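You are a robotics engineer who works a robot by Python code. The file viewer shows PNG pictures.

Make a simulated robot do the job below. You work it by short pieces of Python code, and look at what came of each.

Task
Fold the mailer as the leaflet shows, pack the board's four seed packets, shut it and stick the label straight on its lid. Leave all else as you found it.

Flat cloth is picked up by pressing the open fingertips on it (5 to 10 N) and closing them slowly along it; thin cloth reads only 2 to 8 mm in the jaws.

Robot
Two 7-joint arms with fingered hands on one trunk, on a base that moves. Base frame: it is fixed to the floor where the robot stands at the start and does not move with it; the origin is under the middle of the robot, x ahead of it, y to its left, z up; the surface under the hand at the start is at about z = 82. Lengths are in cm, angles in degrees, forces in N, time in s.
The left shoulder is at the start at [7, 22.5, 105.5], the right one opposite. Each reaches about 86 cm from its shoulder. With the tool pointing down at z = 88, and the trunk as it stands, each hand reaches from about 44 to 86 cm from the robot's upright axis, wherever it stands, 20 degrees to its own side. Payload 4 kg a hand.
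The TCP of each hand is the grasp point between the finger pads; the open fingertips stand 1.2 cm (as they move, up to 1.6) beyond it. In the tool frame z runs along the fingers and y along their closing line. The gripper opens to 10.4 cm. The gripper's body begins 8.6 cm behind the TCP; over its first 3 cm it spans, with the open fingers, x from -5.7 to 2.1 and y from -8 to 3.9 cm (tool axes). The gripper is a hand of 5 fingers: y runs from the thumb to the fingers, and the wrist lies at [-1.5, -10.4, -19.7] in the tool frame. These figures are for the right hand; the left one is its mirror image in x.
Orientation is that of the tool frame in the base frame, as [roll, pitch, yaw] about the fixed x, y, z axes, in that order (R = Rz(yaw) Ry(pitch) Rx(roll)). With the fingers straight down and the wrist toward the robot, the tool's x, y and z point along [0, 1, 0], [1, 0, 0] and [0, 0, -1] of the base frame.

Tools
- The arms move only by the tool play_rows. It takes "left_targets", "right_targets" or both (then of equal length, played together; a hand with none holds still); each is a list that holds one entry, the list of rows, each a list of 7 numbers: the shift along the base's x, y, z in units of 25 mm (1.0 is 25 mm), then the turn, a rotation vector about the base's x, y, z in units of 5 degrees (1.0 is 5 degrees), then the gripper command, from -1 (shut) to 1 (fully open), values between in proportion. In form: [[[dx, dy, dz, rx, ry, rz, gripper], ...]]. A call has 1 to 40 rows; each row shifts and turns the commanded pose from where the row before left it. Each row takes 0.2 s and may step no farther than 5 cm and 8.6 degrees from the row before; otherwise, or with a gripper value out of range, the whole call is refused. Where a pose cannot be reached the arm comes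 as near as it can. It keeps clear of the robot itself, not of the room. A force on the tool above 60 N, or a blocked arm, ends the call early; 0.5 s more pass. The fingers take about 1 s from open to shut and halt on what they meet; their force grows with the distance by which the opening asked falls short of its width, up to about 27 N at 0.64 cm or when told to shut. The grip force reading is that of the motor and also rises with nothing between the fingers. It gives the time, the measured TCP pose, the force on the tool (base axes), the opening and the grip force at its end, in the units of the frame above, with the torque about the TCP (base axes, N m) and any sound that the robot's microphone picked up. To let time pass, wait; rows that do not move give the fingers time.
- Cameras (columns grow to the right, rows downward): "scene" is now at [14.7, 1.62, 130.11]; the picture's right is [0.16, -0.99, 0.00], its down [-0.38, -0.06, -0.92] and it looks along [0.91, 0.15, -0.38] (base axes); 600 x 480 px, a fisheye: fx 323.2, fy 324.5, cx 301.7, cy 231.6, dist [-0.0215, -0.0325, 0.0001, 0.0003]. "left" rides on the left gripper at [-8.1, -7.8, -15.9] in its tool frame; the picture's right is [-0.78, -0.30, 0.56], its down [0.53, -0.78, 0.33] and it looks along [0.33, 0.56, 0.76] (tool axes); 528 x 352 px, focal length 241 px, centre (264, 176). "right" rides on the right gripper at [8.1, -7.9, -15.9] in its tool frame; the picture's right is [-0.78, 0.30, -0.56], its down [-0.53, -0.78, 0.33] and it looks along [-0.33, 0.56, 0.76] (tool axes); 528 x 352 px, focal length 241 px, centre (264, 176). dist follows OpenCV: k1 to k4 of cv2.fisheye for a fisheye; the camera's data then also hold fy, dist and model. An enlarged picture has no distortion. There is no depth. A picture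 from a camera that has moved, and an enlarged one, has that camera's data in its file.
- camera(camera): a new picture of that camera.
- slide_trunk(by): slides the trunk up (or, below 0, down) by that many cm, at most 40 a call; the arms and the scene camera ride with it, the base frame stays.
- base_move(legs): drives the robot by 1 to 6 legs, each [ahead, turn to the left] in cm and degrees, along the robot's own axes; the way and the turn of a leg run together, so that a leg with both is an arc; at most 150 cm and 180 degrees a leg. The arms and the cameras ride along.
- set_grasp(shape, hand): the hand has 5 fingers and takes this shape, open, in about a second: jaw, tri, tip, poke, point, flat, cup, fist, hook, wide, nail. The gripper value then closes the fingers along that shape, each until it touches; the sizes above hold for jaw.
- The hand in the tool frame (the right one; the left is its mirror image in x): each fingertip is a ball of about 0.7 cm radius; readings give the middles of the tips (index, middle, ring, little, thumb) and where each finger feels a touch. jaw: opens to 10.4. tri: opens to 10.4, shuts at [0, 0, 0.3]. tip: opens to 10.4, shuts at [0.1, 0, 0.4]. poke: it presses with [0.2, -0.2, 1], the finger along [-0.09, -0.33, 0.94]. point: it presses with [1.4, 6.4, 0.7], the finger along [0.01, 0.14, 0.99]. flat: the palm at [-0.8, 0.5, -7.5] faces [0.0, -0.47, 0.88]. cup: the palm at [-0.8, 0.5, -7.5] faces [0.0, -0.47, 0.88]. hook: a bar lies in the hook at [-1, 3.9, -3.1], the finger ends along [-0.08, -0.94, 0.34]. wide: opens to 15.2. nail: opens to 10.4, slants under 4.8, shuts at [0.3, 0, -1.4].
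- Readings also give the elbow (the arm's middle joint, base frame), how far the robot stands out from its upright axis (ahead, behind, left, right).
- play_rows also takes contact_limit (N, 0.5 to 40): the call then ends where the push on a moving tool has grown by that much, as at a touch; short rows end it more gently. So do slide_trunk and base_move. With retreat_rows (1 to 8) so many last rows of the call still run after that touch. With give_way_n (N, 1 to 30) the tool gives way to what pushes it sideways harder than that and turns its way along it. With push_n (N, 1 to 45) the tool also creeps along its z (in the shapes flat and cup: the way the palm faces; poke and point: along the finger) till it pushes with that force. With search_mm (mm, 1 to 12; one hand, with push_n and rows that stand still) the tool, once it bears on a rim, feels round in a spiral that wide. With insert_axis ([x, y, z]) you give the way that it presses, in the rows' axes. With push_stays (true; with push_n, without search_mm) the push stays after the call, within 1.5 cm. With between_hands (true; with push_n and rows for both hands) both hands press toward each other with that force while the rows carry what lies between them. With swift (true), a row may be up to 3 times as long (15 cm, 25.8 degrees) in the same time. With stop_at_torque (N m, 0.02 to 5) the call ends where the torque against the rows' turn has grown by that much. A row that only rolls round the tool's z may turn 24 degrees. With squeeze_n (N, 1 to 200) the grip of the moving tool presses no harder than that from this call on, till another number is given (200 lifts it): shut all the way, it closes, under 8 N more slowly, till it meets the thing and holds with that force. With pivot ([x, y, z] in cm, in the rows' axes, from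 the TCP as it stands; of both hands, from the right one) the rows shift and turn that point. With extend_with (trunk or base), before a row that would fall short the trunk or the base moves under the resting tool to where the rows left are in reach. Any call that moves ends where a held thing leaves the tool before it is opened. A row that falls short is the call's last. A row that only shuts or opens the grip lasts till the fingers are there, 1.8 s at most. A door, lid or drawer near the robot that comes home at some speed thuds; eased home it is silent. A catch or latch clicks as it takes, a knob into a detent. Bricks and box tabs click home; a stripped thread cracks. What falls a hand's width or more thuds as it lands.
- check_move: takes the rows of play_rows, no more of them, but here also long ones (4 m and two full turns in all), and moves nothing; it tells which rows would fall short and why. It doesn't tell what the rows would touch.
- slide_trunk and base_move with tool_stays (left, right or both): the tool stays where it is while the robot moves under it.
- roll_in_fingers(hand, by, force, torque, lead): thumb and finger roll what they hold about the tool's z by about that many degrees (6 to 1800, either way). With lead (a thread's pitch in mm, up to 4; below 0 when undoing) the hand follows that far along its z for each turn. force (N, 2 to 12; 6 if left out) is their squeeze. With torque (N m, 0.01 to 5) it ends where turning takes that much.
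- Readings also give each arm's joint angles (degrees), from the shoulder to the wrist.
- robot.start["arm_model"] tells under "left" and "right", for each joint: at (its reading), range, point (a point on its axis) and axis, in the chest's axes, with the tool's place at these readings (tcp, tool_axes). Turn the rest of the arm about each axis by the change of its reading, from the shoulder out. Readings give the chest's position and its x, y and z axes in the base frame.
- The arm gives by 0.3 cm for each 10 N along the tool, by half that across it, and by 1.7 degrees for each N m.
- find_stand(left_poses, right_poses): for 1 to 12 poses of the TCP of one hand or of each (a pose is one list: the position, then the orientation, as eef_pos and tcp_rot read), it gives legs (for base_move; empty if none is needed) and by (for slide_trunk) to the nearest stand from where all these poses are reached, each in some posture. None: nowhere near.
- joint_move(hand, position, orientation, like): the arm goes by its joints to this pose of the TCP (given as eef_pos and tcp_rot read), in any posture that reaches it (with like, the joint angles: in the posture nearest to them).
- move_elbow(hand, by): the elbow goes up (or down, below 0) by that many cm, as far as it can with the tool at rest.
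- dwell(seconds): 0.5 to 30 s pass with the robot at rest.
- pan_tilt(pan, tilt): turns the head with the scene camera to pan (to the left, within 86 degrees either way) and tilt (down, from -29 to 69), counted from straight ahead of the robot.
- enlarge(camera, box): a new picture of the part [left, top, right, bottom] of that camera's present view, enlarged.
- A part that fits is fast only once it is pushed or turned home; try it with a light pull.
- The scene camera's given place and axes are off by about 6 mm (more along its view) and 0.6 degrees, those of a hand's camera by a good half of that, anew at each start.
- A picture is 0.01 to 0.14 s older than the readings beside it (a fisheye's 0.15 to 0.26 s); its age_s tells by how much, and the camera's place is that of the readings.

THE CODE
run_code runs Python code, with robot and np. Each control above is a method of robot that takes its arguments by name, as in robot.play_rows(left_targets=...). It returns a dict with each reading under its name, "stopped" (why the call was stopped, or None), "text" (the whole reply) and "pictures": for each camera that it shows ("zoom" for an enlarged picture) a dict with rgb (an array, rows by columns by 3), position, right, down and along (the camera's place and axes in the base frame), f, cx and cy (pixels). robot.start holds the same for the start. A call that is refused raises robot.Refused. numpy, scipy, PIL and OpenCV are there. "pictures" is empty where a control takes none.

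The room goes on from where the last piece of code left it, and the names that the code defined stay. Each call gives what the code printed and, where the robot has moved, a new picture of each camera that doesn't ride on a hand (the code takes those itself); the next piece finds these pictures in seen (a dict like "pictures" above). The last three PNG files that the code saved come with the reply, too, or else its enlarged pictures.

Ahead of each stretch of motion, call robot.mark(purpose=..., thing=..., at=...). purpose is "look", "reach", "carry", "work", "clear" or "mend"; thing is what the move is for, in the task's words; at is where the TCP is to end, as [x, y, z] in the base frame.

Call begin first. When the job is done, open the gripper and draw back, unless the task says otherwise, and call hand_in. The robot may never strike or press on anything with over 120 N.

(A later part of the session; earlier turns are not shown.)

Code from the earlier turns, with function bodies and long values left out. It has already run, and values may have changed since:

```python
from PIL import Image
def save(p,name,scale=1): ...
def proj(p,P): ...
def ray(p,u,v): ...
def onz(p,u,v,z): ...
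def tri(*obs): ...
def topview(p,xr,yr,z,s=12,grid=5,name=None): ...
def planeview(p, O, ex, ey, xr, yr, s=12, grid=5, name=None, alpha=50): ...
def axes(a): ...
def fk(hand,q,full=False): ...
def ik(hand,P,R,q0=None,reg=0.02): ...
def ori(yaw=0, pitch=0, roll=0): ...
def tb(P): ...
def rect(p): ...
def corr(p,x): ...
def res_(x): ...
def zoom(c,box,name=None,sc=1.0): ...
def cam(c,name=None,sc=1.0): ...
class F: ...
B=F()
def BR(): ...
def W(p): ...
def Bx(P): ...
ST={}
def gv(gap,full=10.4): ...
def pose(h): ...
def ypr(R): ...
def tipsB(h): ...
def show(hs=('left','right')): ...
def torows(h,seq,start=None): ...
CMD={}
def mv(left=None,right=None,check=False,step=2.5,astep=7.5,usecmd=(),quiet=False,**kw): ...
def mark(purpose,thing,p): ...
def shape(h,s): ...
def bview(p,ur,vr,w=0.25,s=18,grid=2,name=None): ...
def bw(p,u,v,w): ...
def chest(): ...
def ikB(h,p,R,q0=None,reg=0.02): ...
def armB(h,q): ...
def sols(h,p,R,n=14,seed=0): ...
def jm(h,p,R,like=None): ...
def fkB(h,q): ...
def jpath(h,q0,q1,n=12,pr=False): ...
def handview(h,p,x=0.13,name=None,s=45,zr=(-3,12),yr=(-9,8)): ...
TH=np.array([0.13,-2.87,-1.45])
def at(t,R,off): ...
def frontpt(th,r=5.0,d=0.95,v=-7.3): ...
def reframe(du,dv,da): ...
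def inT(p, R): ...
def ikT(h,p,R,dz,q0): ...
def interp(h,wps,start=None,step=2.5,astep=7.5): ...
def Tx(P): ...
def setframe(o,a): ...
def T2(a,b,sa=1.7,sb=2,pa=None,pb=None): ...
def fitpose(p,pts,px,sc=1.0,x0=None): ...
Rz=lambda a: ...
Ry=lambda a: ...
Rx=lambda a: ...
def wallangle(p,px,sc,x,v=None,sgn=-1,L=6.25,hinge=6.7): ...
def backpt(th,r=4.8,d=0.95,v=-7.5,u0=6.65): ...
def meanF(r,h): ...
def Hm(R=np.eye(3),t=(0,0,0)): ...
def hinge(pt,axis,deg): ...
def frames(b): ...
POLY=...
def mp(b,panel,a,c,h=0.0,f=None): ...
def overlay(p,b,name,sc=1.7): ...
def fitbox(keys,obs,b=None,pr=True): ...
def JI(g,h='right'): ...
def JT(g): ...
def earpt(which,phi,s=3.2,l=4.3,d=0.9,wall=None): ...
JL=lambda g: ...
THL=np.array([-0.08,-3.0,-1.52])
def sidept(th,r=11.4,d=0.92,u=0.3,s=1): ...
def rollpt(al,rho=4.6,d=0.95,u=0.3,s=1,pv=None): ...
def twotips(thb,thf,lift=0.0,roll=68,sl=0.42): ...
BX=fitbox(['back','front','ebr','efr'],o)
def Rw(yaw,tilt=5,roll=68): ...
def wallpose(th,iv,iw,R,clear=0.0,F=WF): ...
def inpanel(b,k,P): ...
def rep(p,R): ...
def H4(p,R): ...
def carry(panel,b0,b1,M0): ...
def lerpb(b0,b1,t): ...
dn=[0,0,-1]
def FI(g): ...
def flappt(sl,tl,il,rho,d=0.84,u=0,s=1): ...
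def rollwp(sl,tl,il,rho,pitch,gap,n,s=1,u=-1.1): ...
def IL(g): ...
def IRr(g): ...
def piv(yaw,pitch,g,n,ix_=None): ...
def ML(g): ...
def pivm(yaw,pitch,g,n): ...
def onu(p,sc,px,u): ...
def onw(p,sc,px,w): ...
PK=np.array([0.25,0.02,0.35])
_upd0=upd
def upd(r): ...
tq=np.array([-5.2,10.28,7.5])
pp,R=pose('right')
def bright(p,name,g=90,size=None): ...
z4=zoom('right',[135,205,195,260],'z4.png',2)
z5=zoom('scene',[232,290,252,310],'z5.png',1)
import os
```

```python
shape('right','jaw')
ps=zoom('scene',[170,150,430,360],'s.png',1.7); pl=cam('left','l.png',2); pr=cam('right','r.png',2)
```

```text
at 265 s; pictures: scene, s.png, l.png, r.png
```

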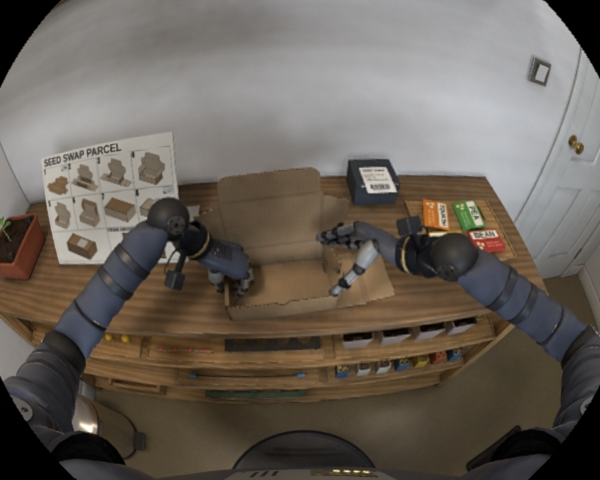

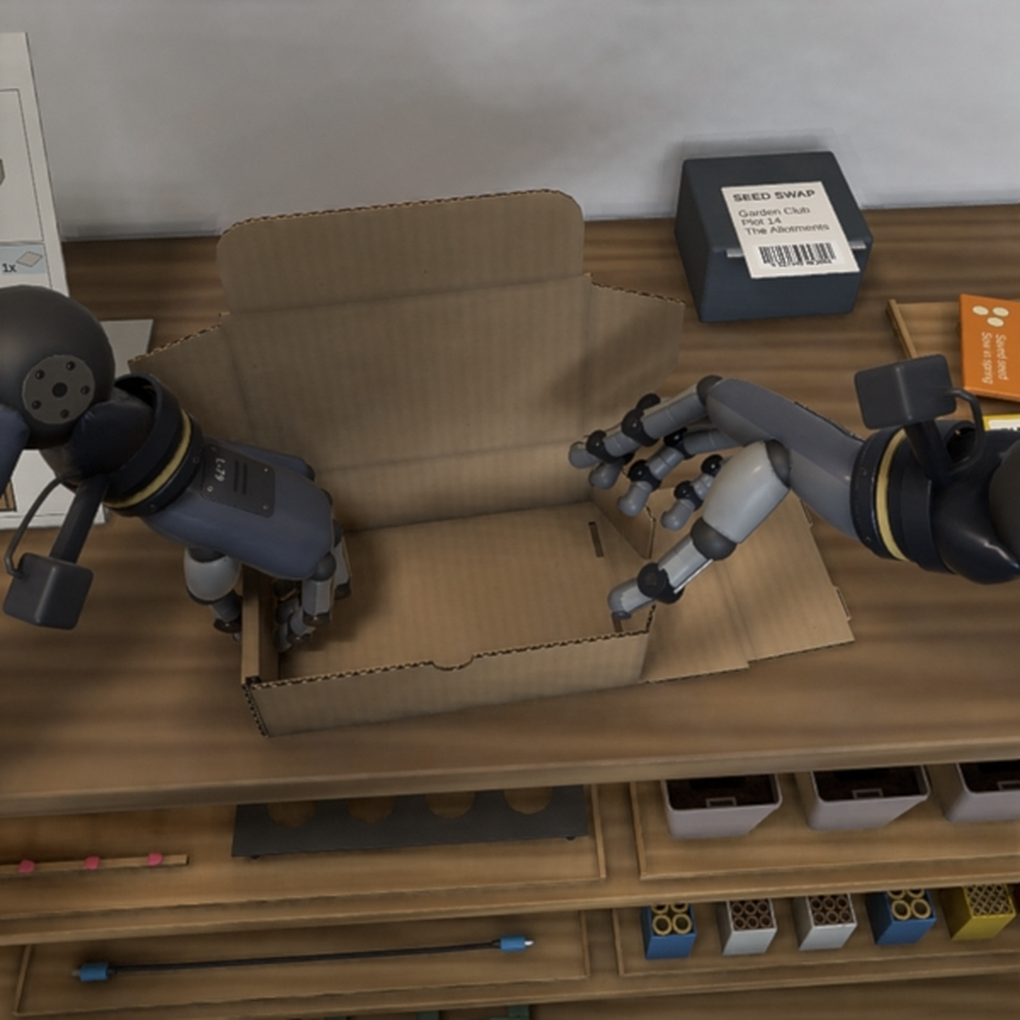

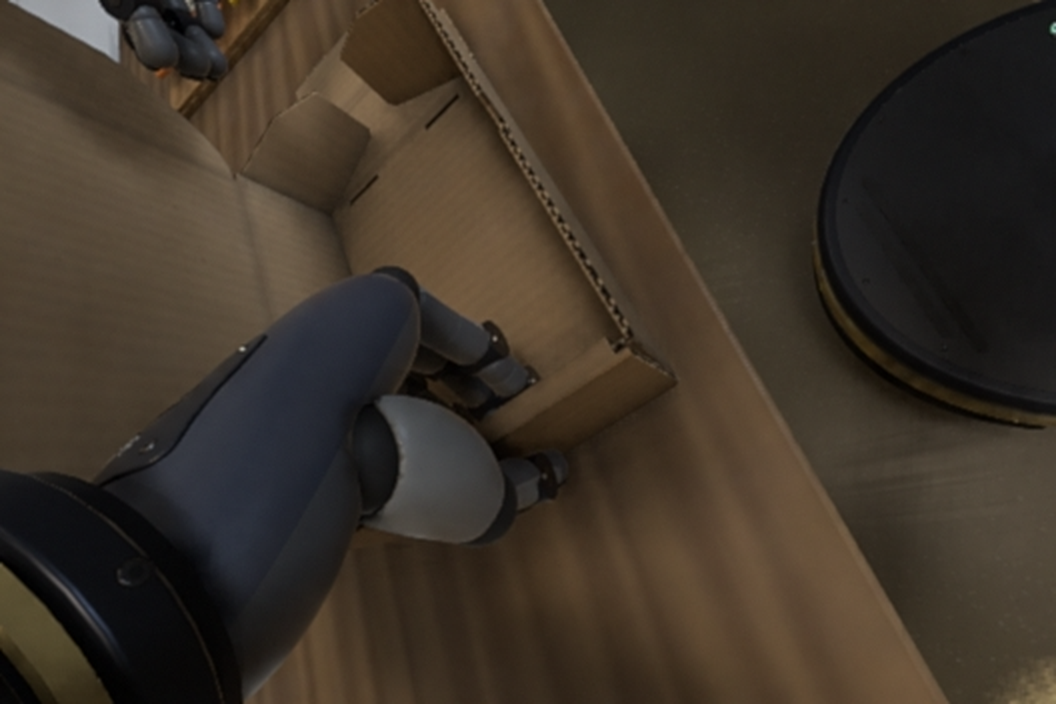

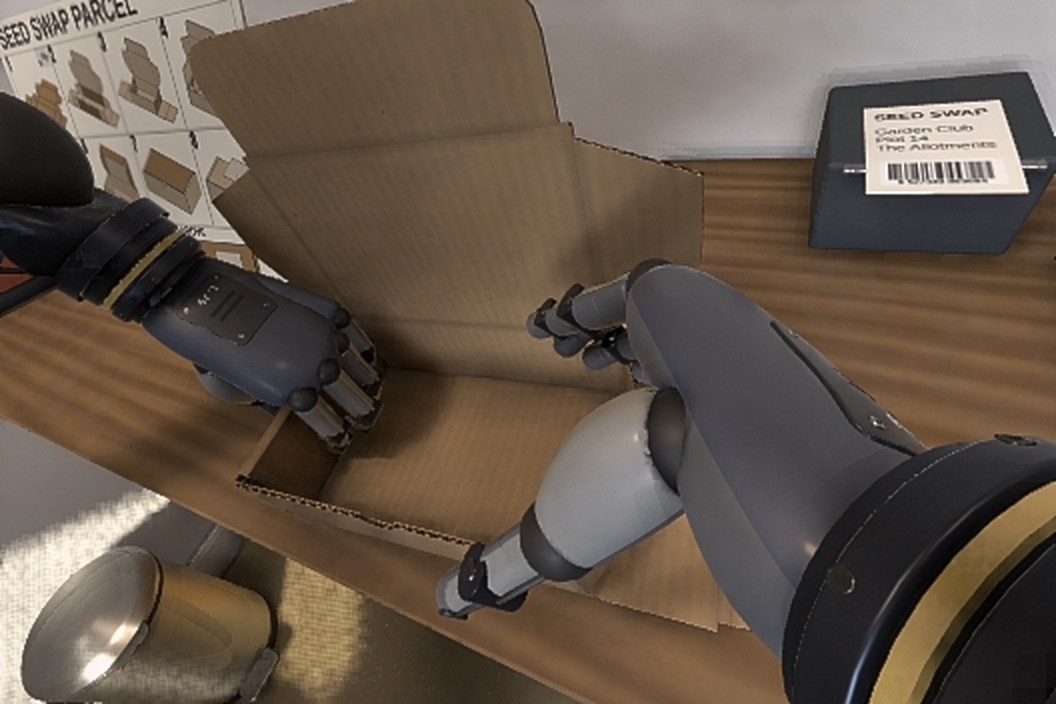

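```python
print(B.o,B.a)
print(POLY)
ps=zoom('scene',[170,150,430,360],'s.png',1.7); pl=cam('left','l.png',2); pr=cam('right','r.png',2)
```

```text
[57.32055345 27.02453534 82.        ] -16.819209548661004
{'floor': [(6.7, 10.8), (6.7, -10.8), (-6.7, -10.8), (-6.7, 10.8)], 'front': [(-6.7, 10.45), (-13, 10.45), (-13, -10.45), (-6.7, -10.45)], 'back': [(6.7, 10.45), (13, 10.45), (13, -10.45), (6.7, -10.45)], 'lid': [(13, 9.6), (25.65, 9.6), (25.65, -9.6), (13, -9.6)], 'tuck': [(25.65, 9.15), (29.7, 9.15), (31, 8.6), (31.5, 7.3), (31.5, -7.3), (31, -8.6), (29.7, -9.15), (25.65, -9.15)], 'dl': [(13.25, 9.6), (13.7, 11.0), (15, 12.5), (18.8, 15), (23.35, 15), (25.05, 9.6)], 'ebl': [(7.0, 10.45), (7.0, 16.3), (7.3, 16.6), (11.3, 16.6), (12.6, 14.2), (12.9, 10.45)], 'efl': [(-7.0, 10.45), (-7.0, 16.3), (-7.3, 16.6), (-11.3, 16.6), (-12.6, 14.2), (-12.9, 10.45)], 'sl': [(6.8, 10.8), (6.8, 17.05), (-6.8, 17.05), (-6.8, 10.8)], 'tl': [(6.4, 17.05), (6.4, 17.7), (-6.4, 17.7), (-6.4, 17.05)], 'il': [(6.4, 17.7), (6.05, 23.85), (-6.05, 23.85), (-6.4, 17.7)], 'dr': [(13.25, -9.6), (13.7, -11.0), (15, -12.5), (18.8, -15), (23.35, -15), (25.05, -9.6)], 'ebr': [(7.0, -10.45), (7.0, -16.3), (7.3, -16.6), (11.3, -16.6), (12.6, -14.2), (12.9, -10.45)], 'efr': [(-7.0, -10.45), (-7.0, -16.3), (-7.3, -16.6), (-11.3, -16.6), (-12.6, -14.2), (-12.9, -10.45)], 'sr': [(6.8, -10.8), (6.8, -17.05), (-6.8, -17.05), (-6.8, -10.8)], 'tr': [(6.4, -17.05), (6.4, -17.7), (-6.4, -17.7), (-6.4, -17.05)], 'ir': [(6.4, -17.7), (6.05, -23.85), (-6.05, -23.85), (-6.4, -17.7)]}
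at 265 s; pictures: s.png, l.png, r.png
```

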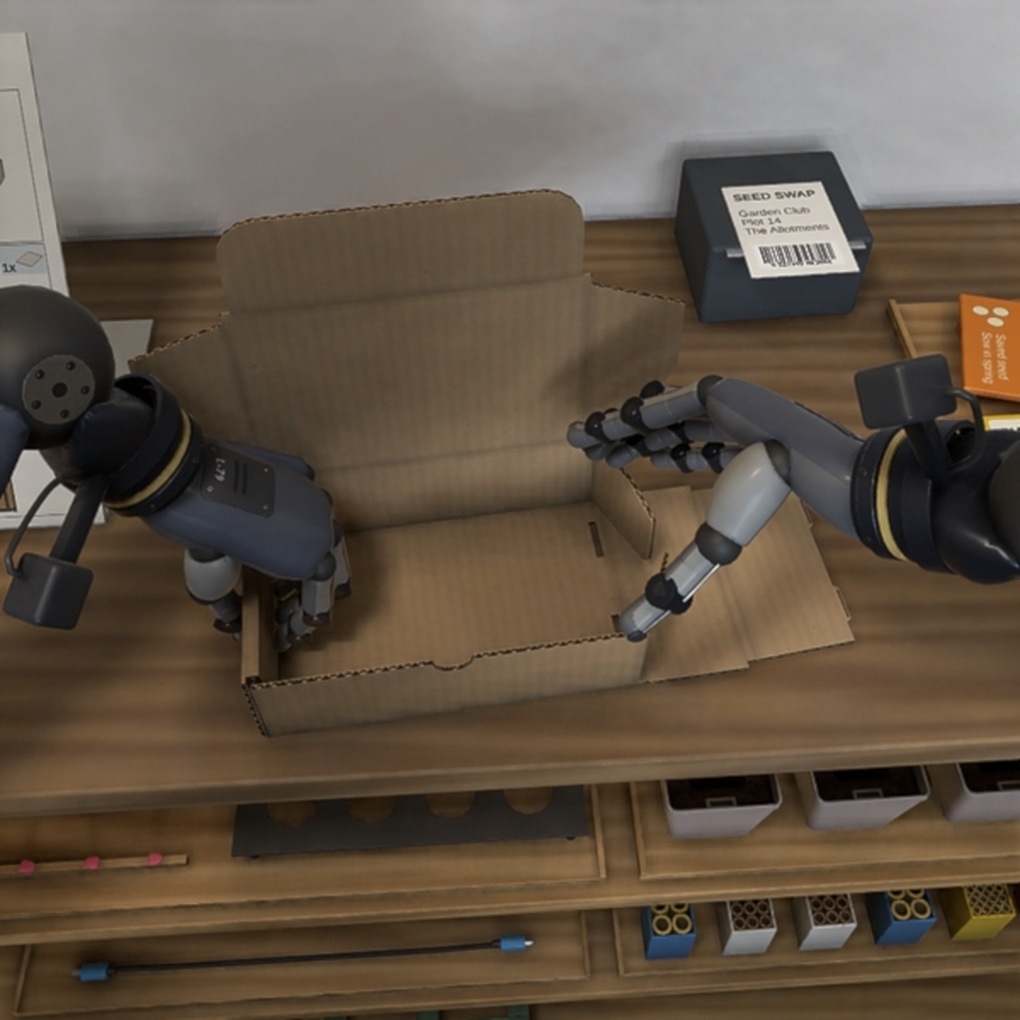

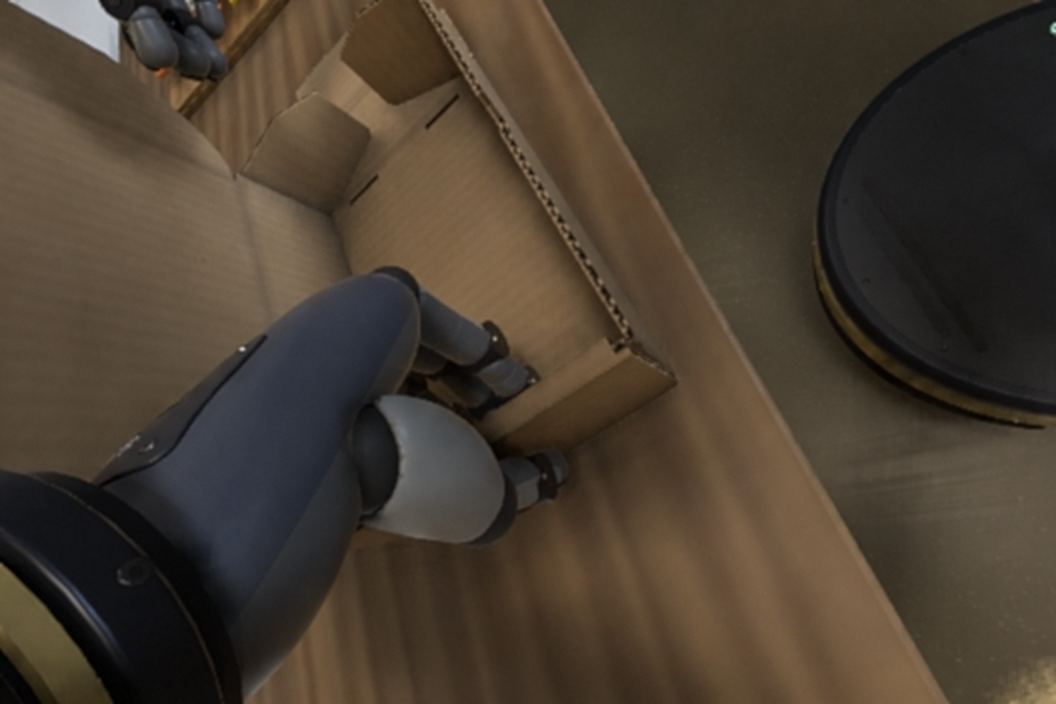

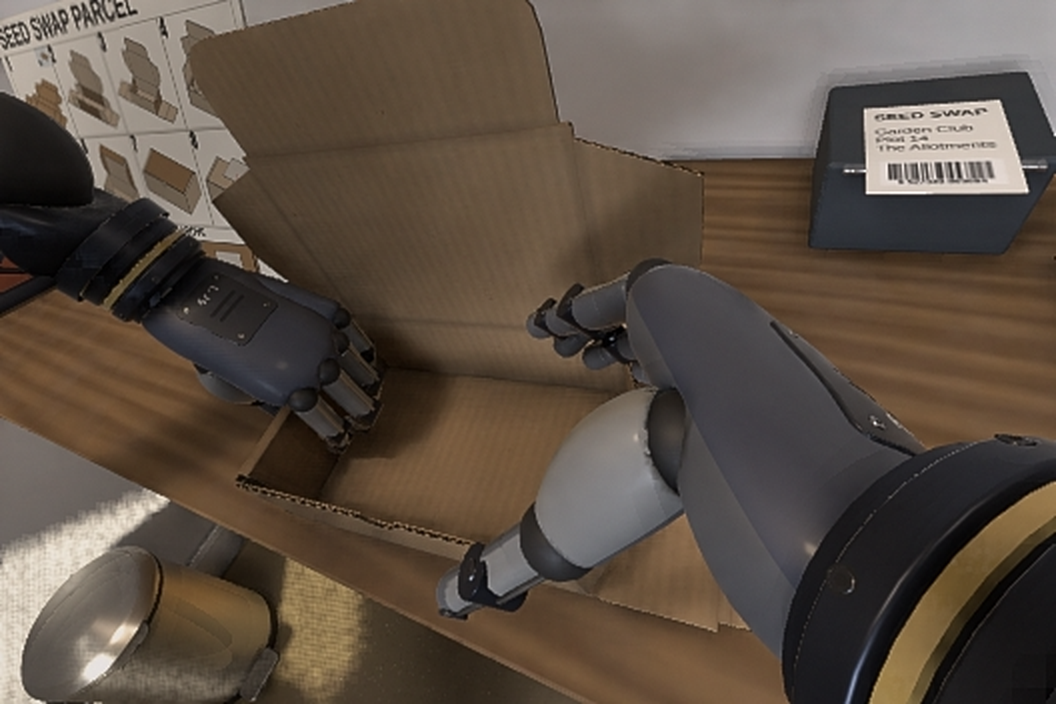

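```python
BX.update(sl=90,tl=90,il=90,efl=90,ebl=90)
obs=[(ps,1.7,'front',(-13,10.45),(251,685)),(ps,1.7,'front',(-6.7,10.45,-0.14),(268,735)),(ps,1.7,'front',(-6.7,-10.45,-0.14),(641,682)),
(ps,1.7,'floor',(3.5,-10.2,0.14),(597,539)),(ps,1.7,'ir',(-6.05,-23.85),(853,640)),(ps,1.7,'lid',(25.65,9.6),(222,314)),(ps,1.7,'lid',(25.65,-9.6),(590,273)),
(ps,1.7,'dr',(23.35,-15),(684,302)),(ps,1.7,'dl',(23.35,15),(129,364)),(ps,1.7,'ebr',(11.3,-16.6),(653,518)),(ps,1.7,'sr',(-6.8,-17.05),(748,668)),
(pl,2,'floor',(-3.5,-10.2,0.14),(442,112)),(pl,2,'floor',(3.5,-10.2,0.14),(364,190)),(pl,2,'back',(13,-10.45),(240,174)),(pl,2,'ebr',(11.3,-16.6),(370,129)),
(pl,2,'efr',(-7.0,-16.6),(392,105)),(pl,2,'efr',(-11.3,-16.6),(341,57)),(pl,2,'sl',(-6.8,10.8,-0.14),(677,380)),(pr,2,'front',(-13,10.45),(239,482)),(pr,2,'sr',(-6.8,-17.05),(716,631)),(pr,2,'dr',(23.35,-15),(704,174))]
b=fitbox(['u','v','yaw','front','back','lid','ebr','efr'],obs)
BX.update(b)
overlay(ps,BX,'s.png',1.7); overlay(pl,BX,'l.png',2); overlay(pr,BX,'r.png',2)
show()
```

```text
{'u': 0.45, 'v': 0.39, 'yaw': 3.94, 'front': 87.64, 'back': 95.06, 'lid': -10.43, 'ebr': 69.16, 'efr': 64.5} res cm [0.07 0.18 0.3  0.1  0.08 0.12 0.22 0.09 0.16 0.98 0.07 0.12 0.17 0.44
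 3.61 0.17 0.23 0.54 0.03 0.12 0.14]
t 264.3 stopped: None
  > left_touch: [[-0.62, 0.63, 0.43], [1.13, 0.62, 0.57], [2.86, 0.58, 0.2], -, [0.01, -0.4, 0.2]]
 left: p [-1.32 10.66  2.22] ypr [-87.4 -10.3   0.2] F [-0.5 -0.6  3. ] gap 0.73 gf 12.4 idx [-1.88  9.6   1.75] thumb [-1.39 11.59  2.03] q [ 33  35 -39 100  66 -84 -42]
 right: p [-2.82 -8.85 12.39] ypr [ 3.  -0.8 50.5] F [0.7 1.4 0.3] gap 9.73 gf 0.0 idx [ 2.39 -7.94 12.41] thumb [-8.5  -9.04 12.42] q [ 34  48 -52 117  56 -38  64]
at 265 s; pictures: s.png, l.png, r.png
```

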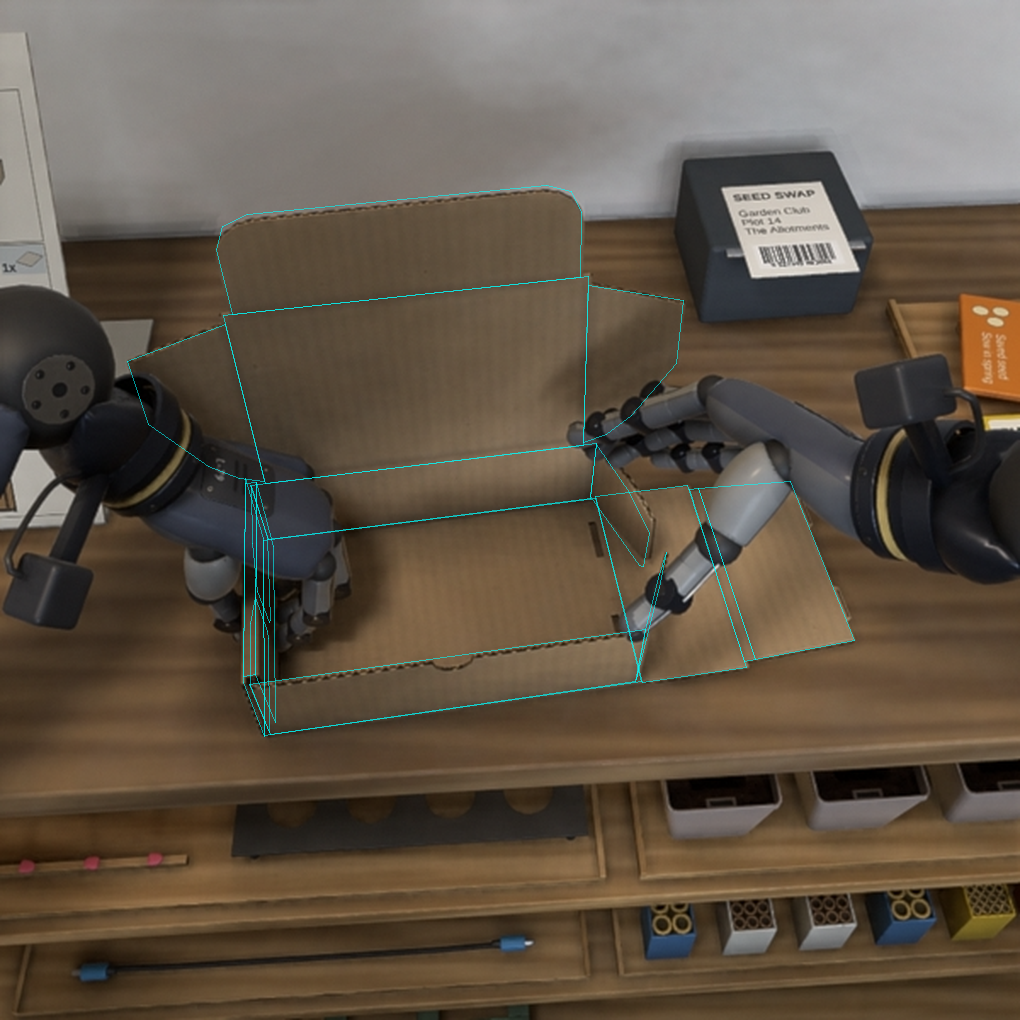

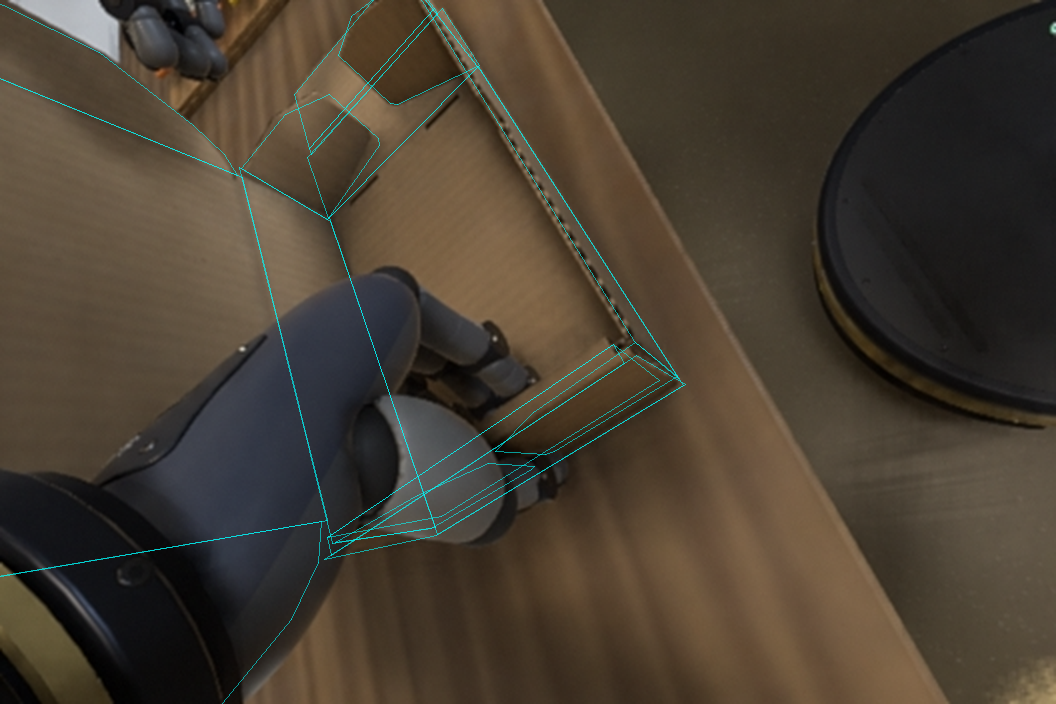

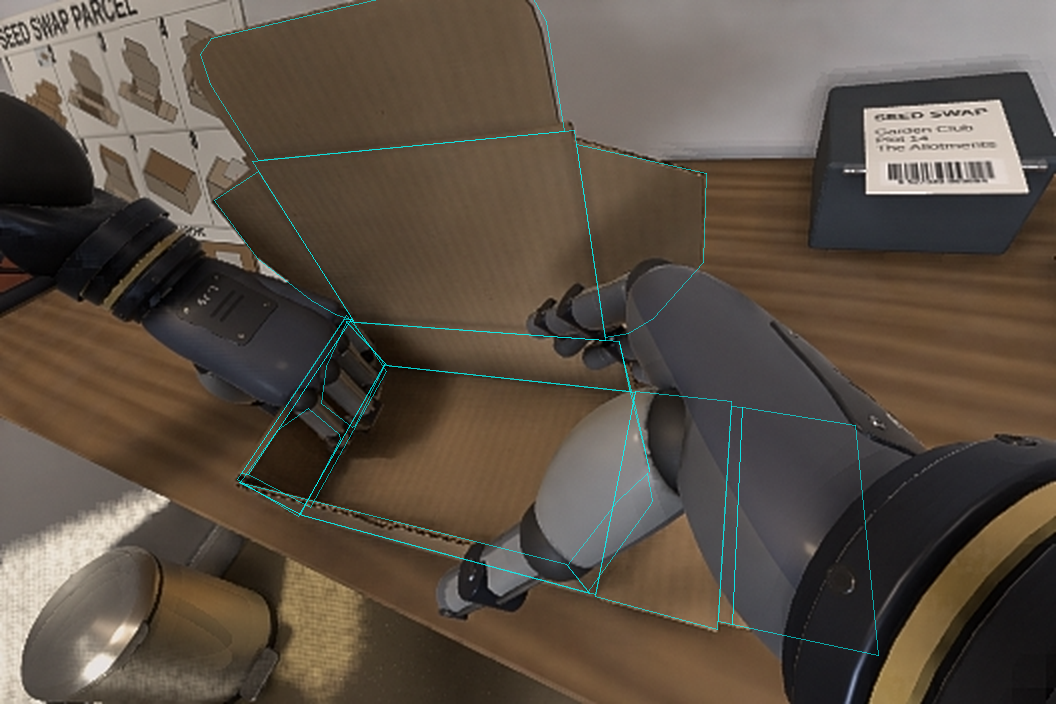

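```python
BX.update(lid=0,back=88)
obs2=[o for i,o in enumerate(obs) if i not in (9,14)]+[(pl,2,'ebr',(11.3,-16.6),(316,93)),(pl,2,'ebr',(7.0,-16.6),(370,129)),(ps,1.7,'ebr',(11.3,-16.6),(655,520)),(ps,1.7,'ebr',(7.1,-16.5),(650,558))]
b=fitbox(['u','v','yaw','front','back','ebr','efr'],obs2)
BX.update(b)
overlay(ps,BX,'s.png',1.7); overlay(pl,BX,'l.png',2)
z=zoom('left',[90,0,290,133],'z.png',1.7)
```

```text
{'u': 0.42, 'v': 0.38, 'yaw': 3.86, 'front': 87.74, 'back': 88.83, 'ebr': 64.93, 'efr': 64.87} res cm [0.07 0.19 0.31 0.06 0.13 0.23 0.34 0.06 0.15 0.05 0.1  0.12 0.48 0.2
 0.2  0.54 0.03 0.1  0.15 0.36 0.34 0.09 0.09]
at 265 s; pictures: s.png, l.png, z.png
```

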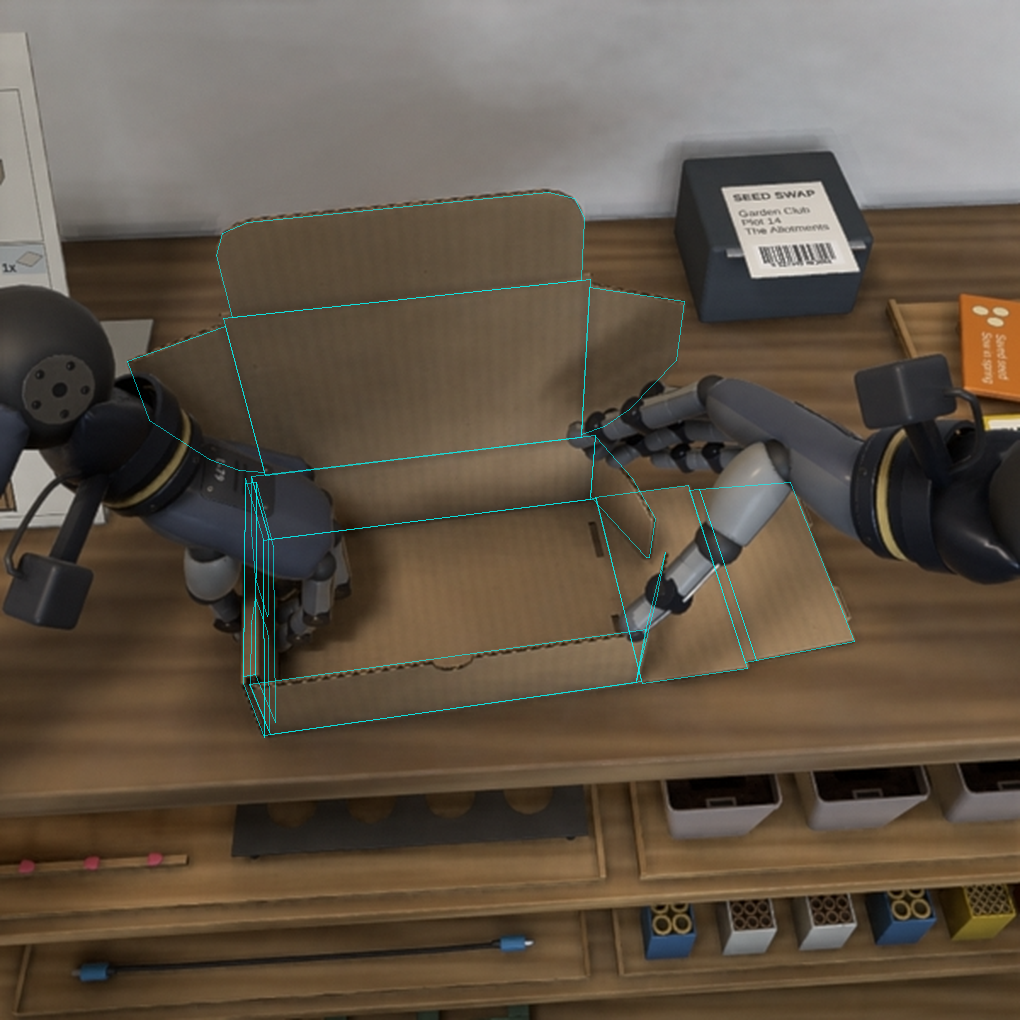

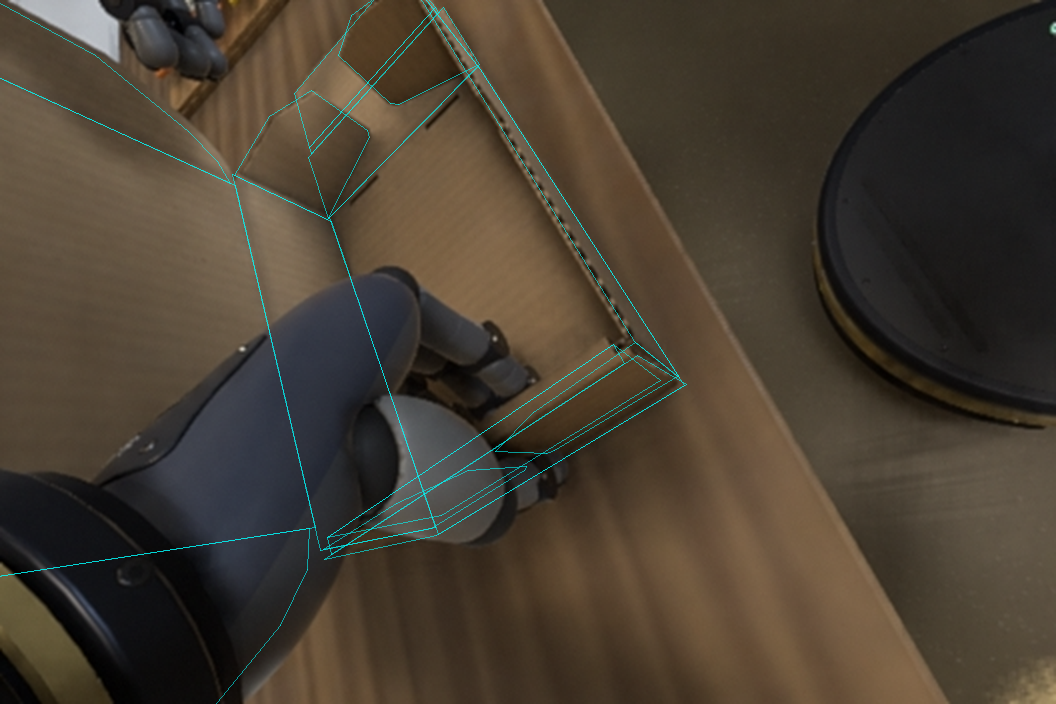

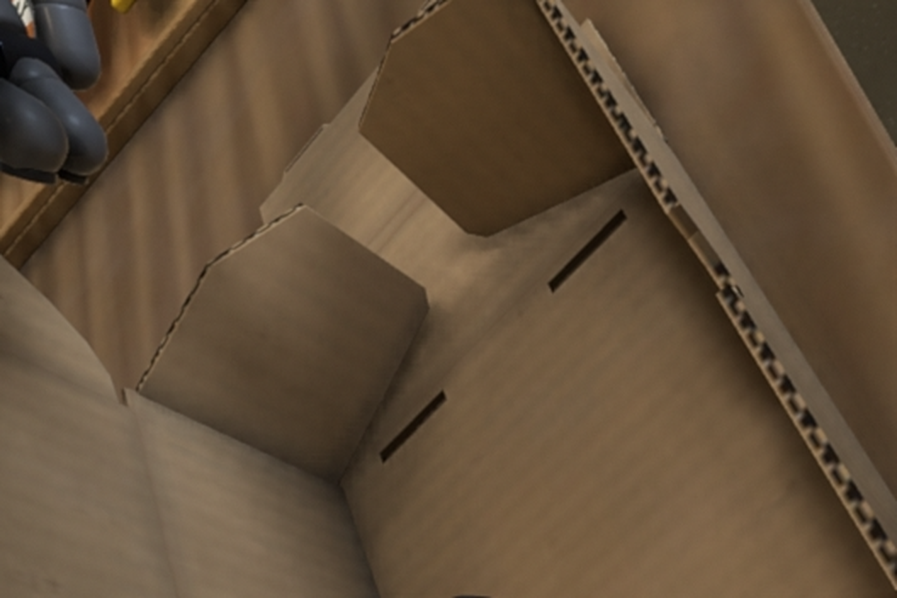

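```python
reframe(BX['u'],BX['v'],BX['yaw']); BX.update(u=0,v=0,yaw=0)
Re=ori(-4,0,50)
def earwp(phi,n,l=4.2,gap=None):
    a=earpt('efr',phi,4.2,l,0.84); c=earpt('ebr',phi,4.6,l,0.84)
    g=c[0]-a[0]-1.4 if gap is None else gap
    return (at((a+c)/2,Re,(0.3,0,0.3)),Re,gv(g),n)
p0=earwp(90,1)[0]
wp=[((-1.2,-14.6,9.6),Re,gv(5.5),3),((p0[0],-14.9,4.6),Re,gv(4.2),3),earwp(90,2,gap=4.2),earwp(120,2,gap=4.2),earwp(140,2),earwp(153,2),earwp(164,2),(None,None,None,2),
    earwp(140,2),earwp(120,1,gap=4.2),earwp(90,2,gap=4.2),((p0[0],-15.5,5.0),Re,gv(4.2),2)]
for w in wp: print(None if w[0] is None else np.round(w[0],2), None if w[2] is None else round((w[2]+1)*5.2,2))
mv(right=wp,check=True)
print(pose('left')[0],CMD['left'][0])
```

```text
[ -1.2 -14.6   9.6] 5.5
[ -0.07 -14.9    4.6 ] 4.2
[ -0.07 -11.71   4.63] 4.2
[-0.07 -9.5   4.62] 4.2
[-0.07 -8.19  4.6 ] 5.58
[-0.07 -7.51  4.58] 6.95
[-0.07 -7.07  4.56] 8.33
None None
[-0.07 -8.19  4.6 ] 5.58
[-0.07 -9.5   4.62] 4.2
[ -0.07 -11.71   4.63] 4.2
[ -0.07 -15.5    5.  ] 4.2
25 rows: every row is in reach
right fingertips at the last pose, as now bent (base frame): [[59.9, 11.1, 87.1], [59.7, 10.1, 85.7], [59.4, 8.9, 84.7], [58.2, 6.7, 84.7], [48.4, 14.0, 86.8]]
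[-1.04439505 10.37169619  2.22      ] [-0.96712096 10.48182663  2.18      ]
at 265 s; pictures: scene
```

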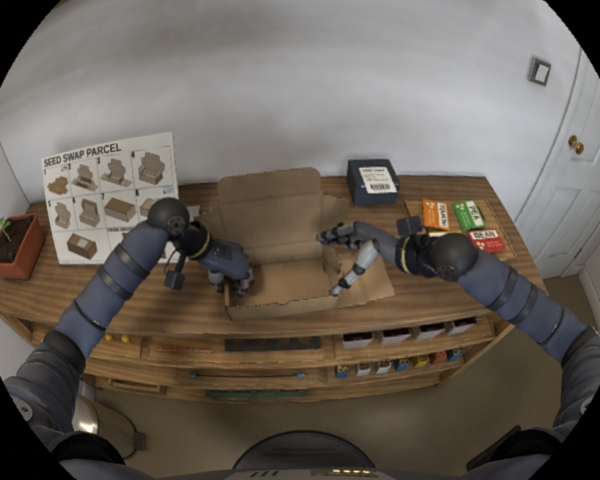

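```python
mark('work','right ears of the mailer',wp[6][0])
pL,RL=CMD['left']
mv(left=[(pL+[0,0,-0.3],RL,-1,3)],right=wp[:7],usecmd=('left',),squeeze_n=200)
print([l for l in ST['last']['text'].split('\n') if 'touch' in l])
ps=zoom('scene',[170,150,430,360],'s.png',1.7); pl=cam('left','l.png',2); pr=cam('right','r.png',2)
```

```text
t 268.5 stopped: None
  > left_touch: [[-0.66, 0.63, 0.44], [0.97, 0.58, 0.51], [2.68, 0.51, 0.24], -, [0.07, -0.39, 0.18]]
  > right_touch: [-, [-0.99, 6.46, -0.9], -, -, [0.44, -5.89, 0.13]]
  > left joints allow a turn about the tool's z of: [150.0, -140.0]
  > right joints allow a turn about the tool's z of: [150.0, -20.0]
 left: p [-0.97 10.34  2.21] ypr [-91.3 -10.2   0.4] F [-0.4  0.2  9.4] gap 0.59 gf 26.8 idx [-1.61  9.32  1.74] thumb [-0.93 11.3   2.11] q [ 33  35 -39 100  66 -84 -42]
 right: p [-0.24 -6.93  4.48] ypr [-4.1 -0.4 50.1] F [-0.6 -1.   0.9] gap 8.69 gf 17.4 idx [ 5.02 -6.65  4.66] thumb [-5.33 -6.3   4.34] q [ 29  37 -53 104  46 -33  62]
['left_touch: [[-0.66, 0.63, 0.44], [0.97, 0.58, 0.51], [2.68, 0.51, 0.24], -, [0.07, -0.39, 0.18]]', 'right_touch: [-, [-0.99, 6.46, -0.9], -, -, [0.44, -5.89, 0.13]]']
at 270 s; pictures: scene, s.png, l.png, r.png
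```

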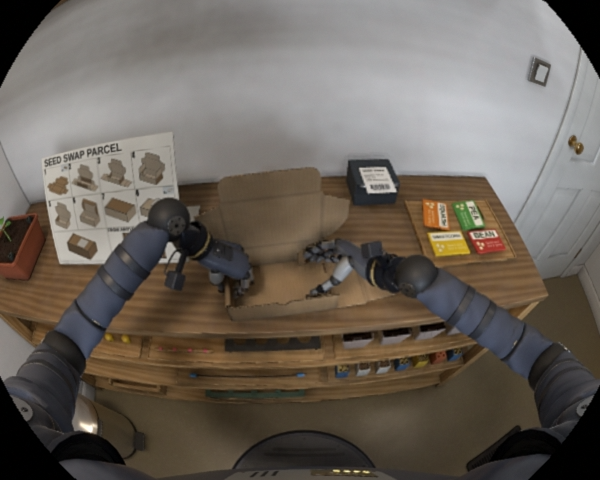

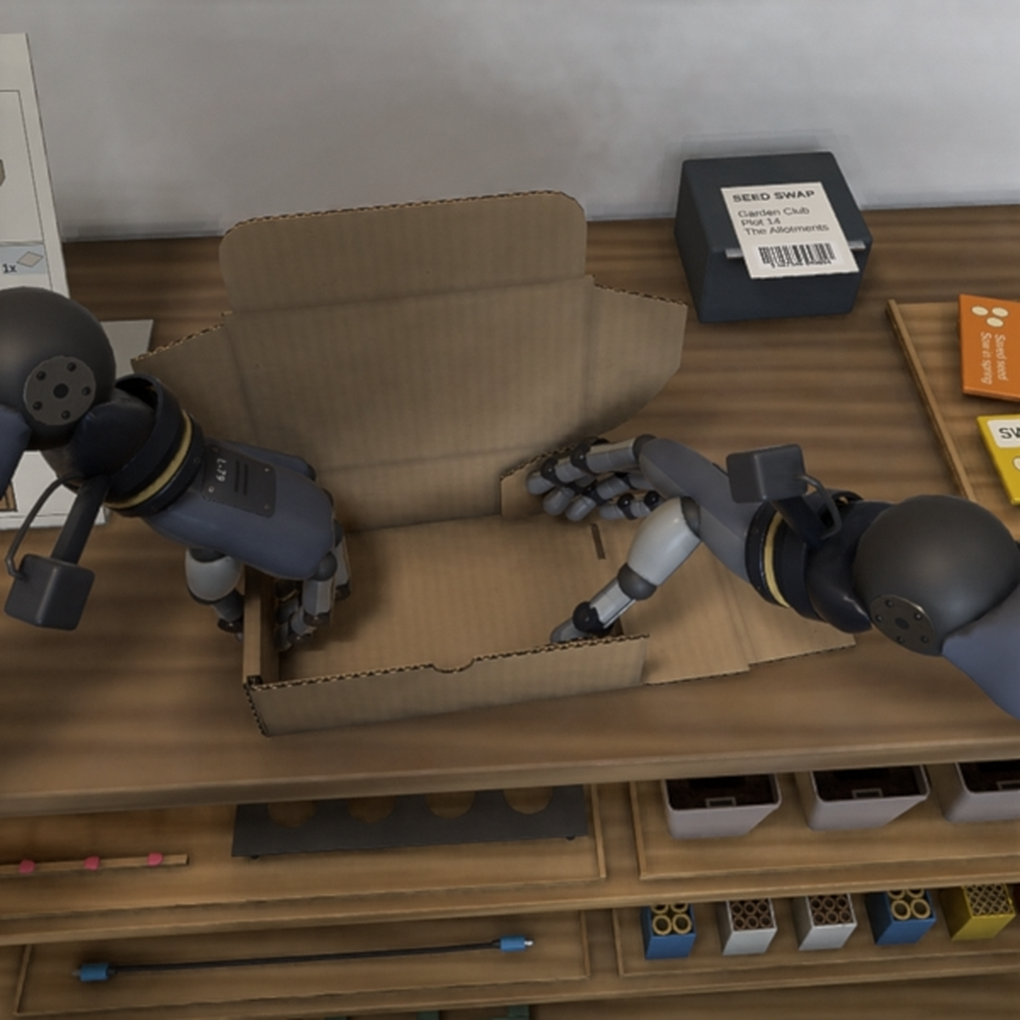

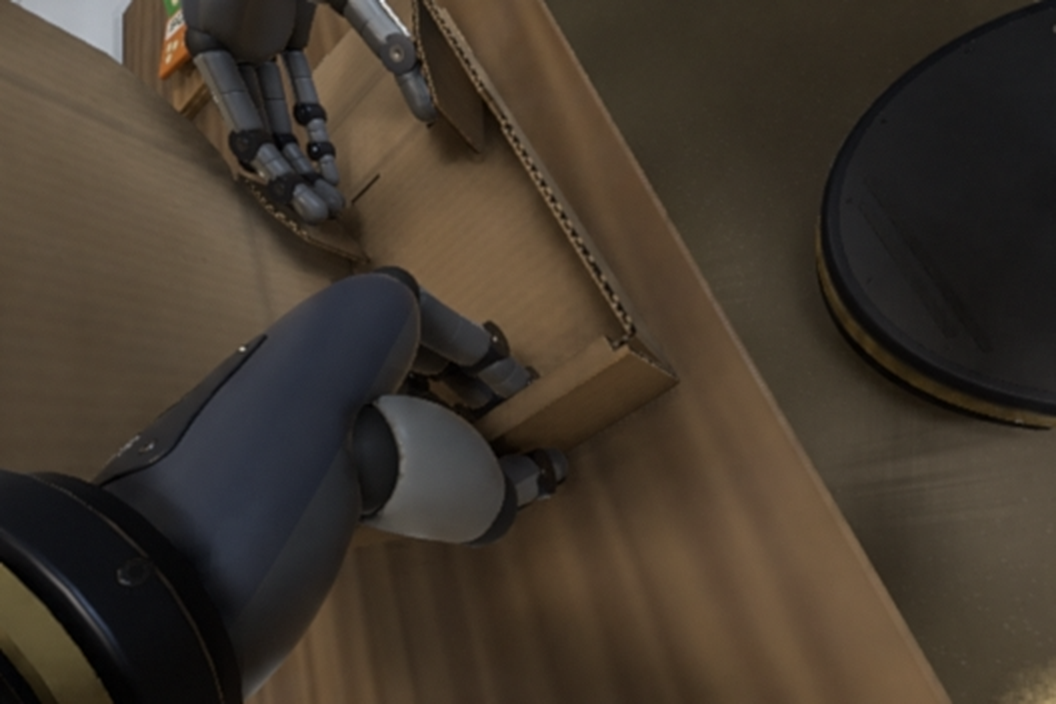

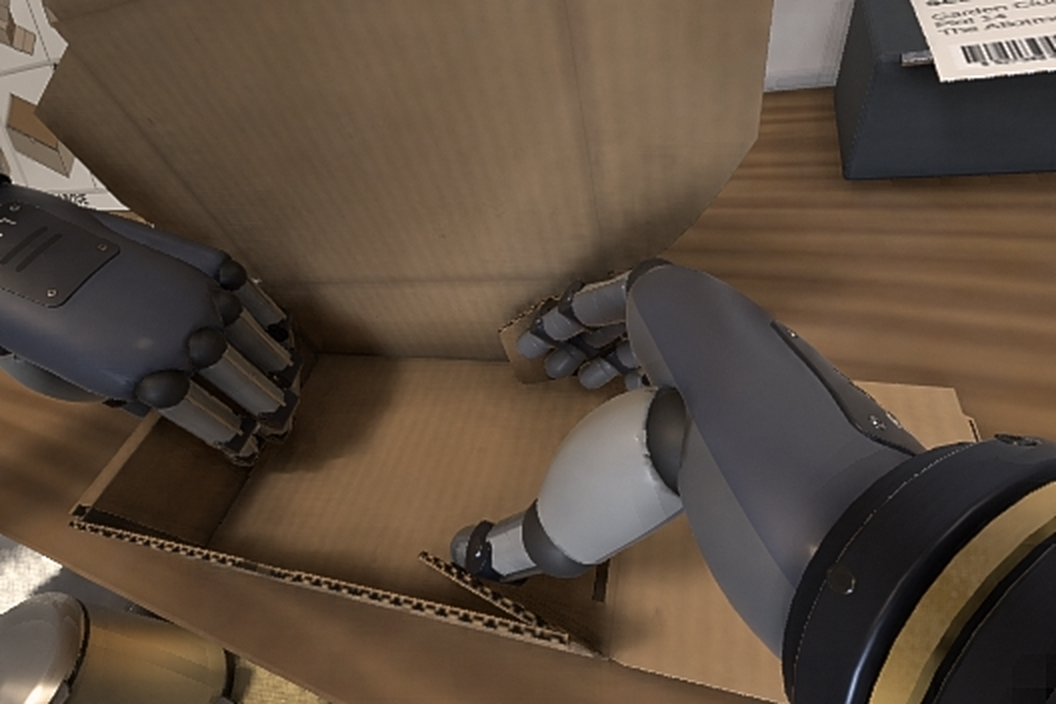

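```python
print(TH,THL)
Rn=ori(90,22,0)
pS=at((-3.8,-26.0,4.5),Rn,TH); print(pS)
wpr=[earwp(140,2),earwp(120,1,gap=4.2),earwp(90,2,gap=4.2),((p0[0],-16.5,5.3),Re,gv(4.2),2),(pS,Rn,gv(5),13)]
pL,RL=CMD['left']
wpl=[(pL,RL,-1,7),(pL+[0,0,0.5],RL,-1,2),(pL+[0,-0.1,0.9],RL,gv(3.6),4)]
mv(left=wpl,right=wpr,check=True,usecmd=('left',))
```

```text
[ 0.13 -2.87 -1.45] [-0.08 -3.   -1.52]
[ -3.67       -22.79580278   4.23070433]
20 rows: every row is in reach
left fingertips at the last pose, as now bent (base frame): [[58.4, 36.8, 84.3], [59.8, 36.4, 84.2], [61.5, 36.0, 84.5], [63.0, 35.5, 85.9], [59.3, 38.4, 84.7]]
right fingertips at the last pose, as now bent (base frame): [[49.6, 10.4, 87.5], [51.2, 9.9, 87.6], [52.9, 9.6, 88.1], [54.2, 8.8, 89.5], [48.2, 1.7, 84.1]]
at 270 s; pictures: scene
```

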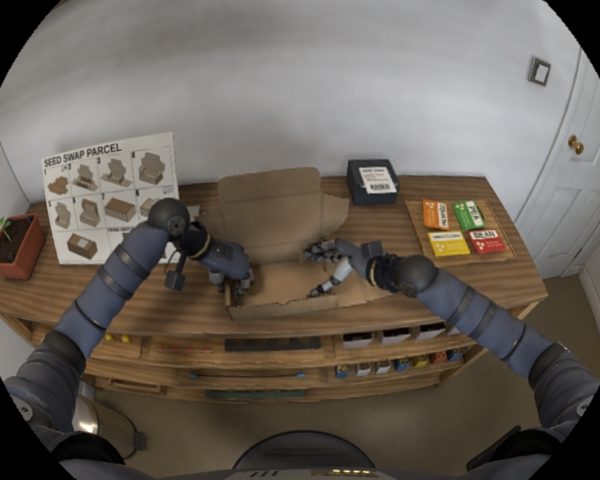

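```python
mark('reach','right side wall of the mailer',pS)
mv(left=wpl,right=wpr,usecmd=('left',))
ps=zoom('scene',[170,150,430,360],'s.png',1.7); pl=cam('left','l.png',2); pr=cam('right','r.png',2)
```

```text
t 275.0 stopped: None
  > left joints allow a turn about the tool's z of: [150.0, -140.0]
  > right joints allow a turn about the tool's z of: [230.0, -100.0]
 left: p [-1.05 10.31  2.95] ypr [-91.2 -10.3   0.1] F [-0.7 -0.1  0.2] gap 3.67 gf 0.0 idx [-1.72  7.96  2.06] thumb [-1.01 12.97  3.14] q [ 34  35 -39 101  66 -85 -41]
 right: p [ -3.6  -22.92   4.1 ] ypr [90.  22.  -0.2] F [ 0.4 -0.1 -0.2] gap 4.9 gf 0.1 idx [ -4.23 -19.78   4.93] thumb [ -3.55 -25.89   2.61] q [ 41  42 -45  75 114 -79 -87]
at 275 s; pictures: scene, s.png, l.png, r.png
```

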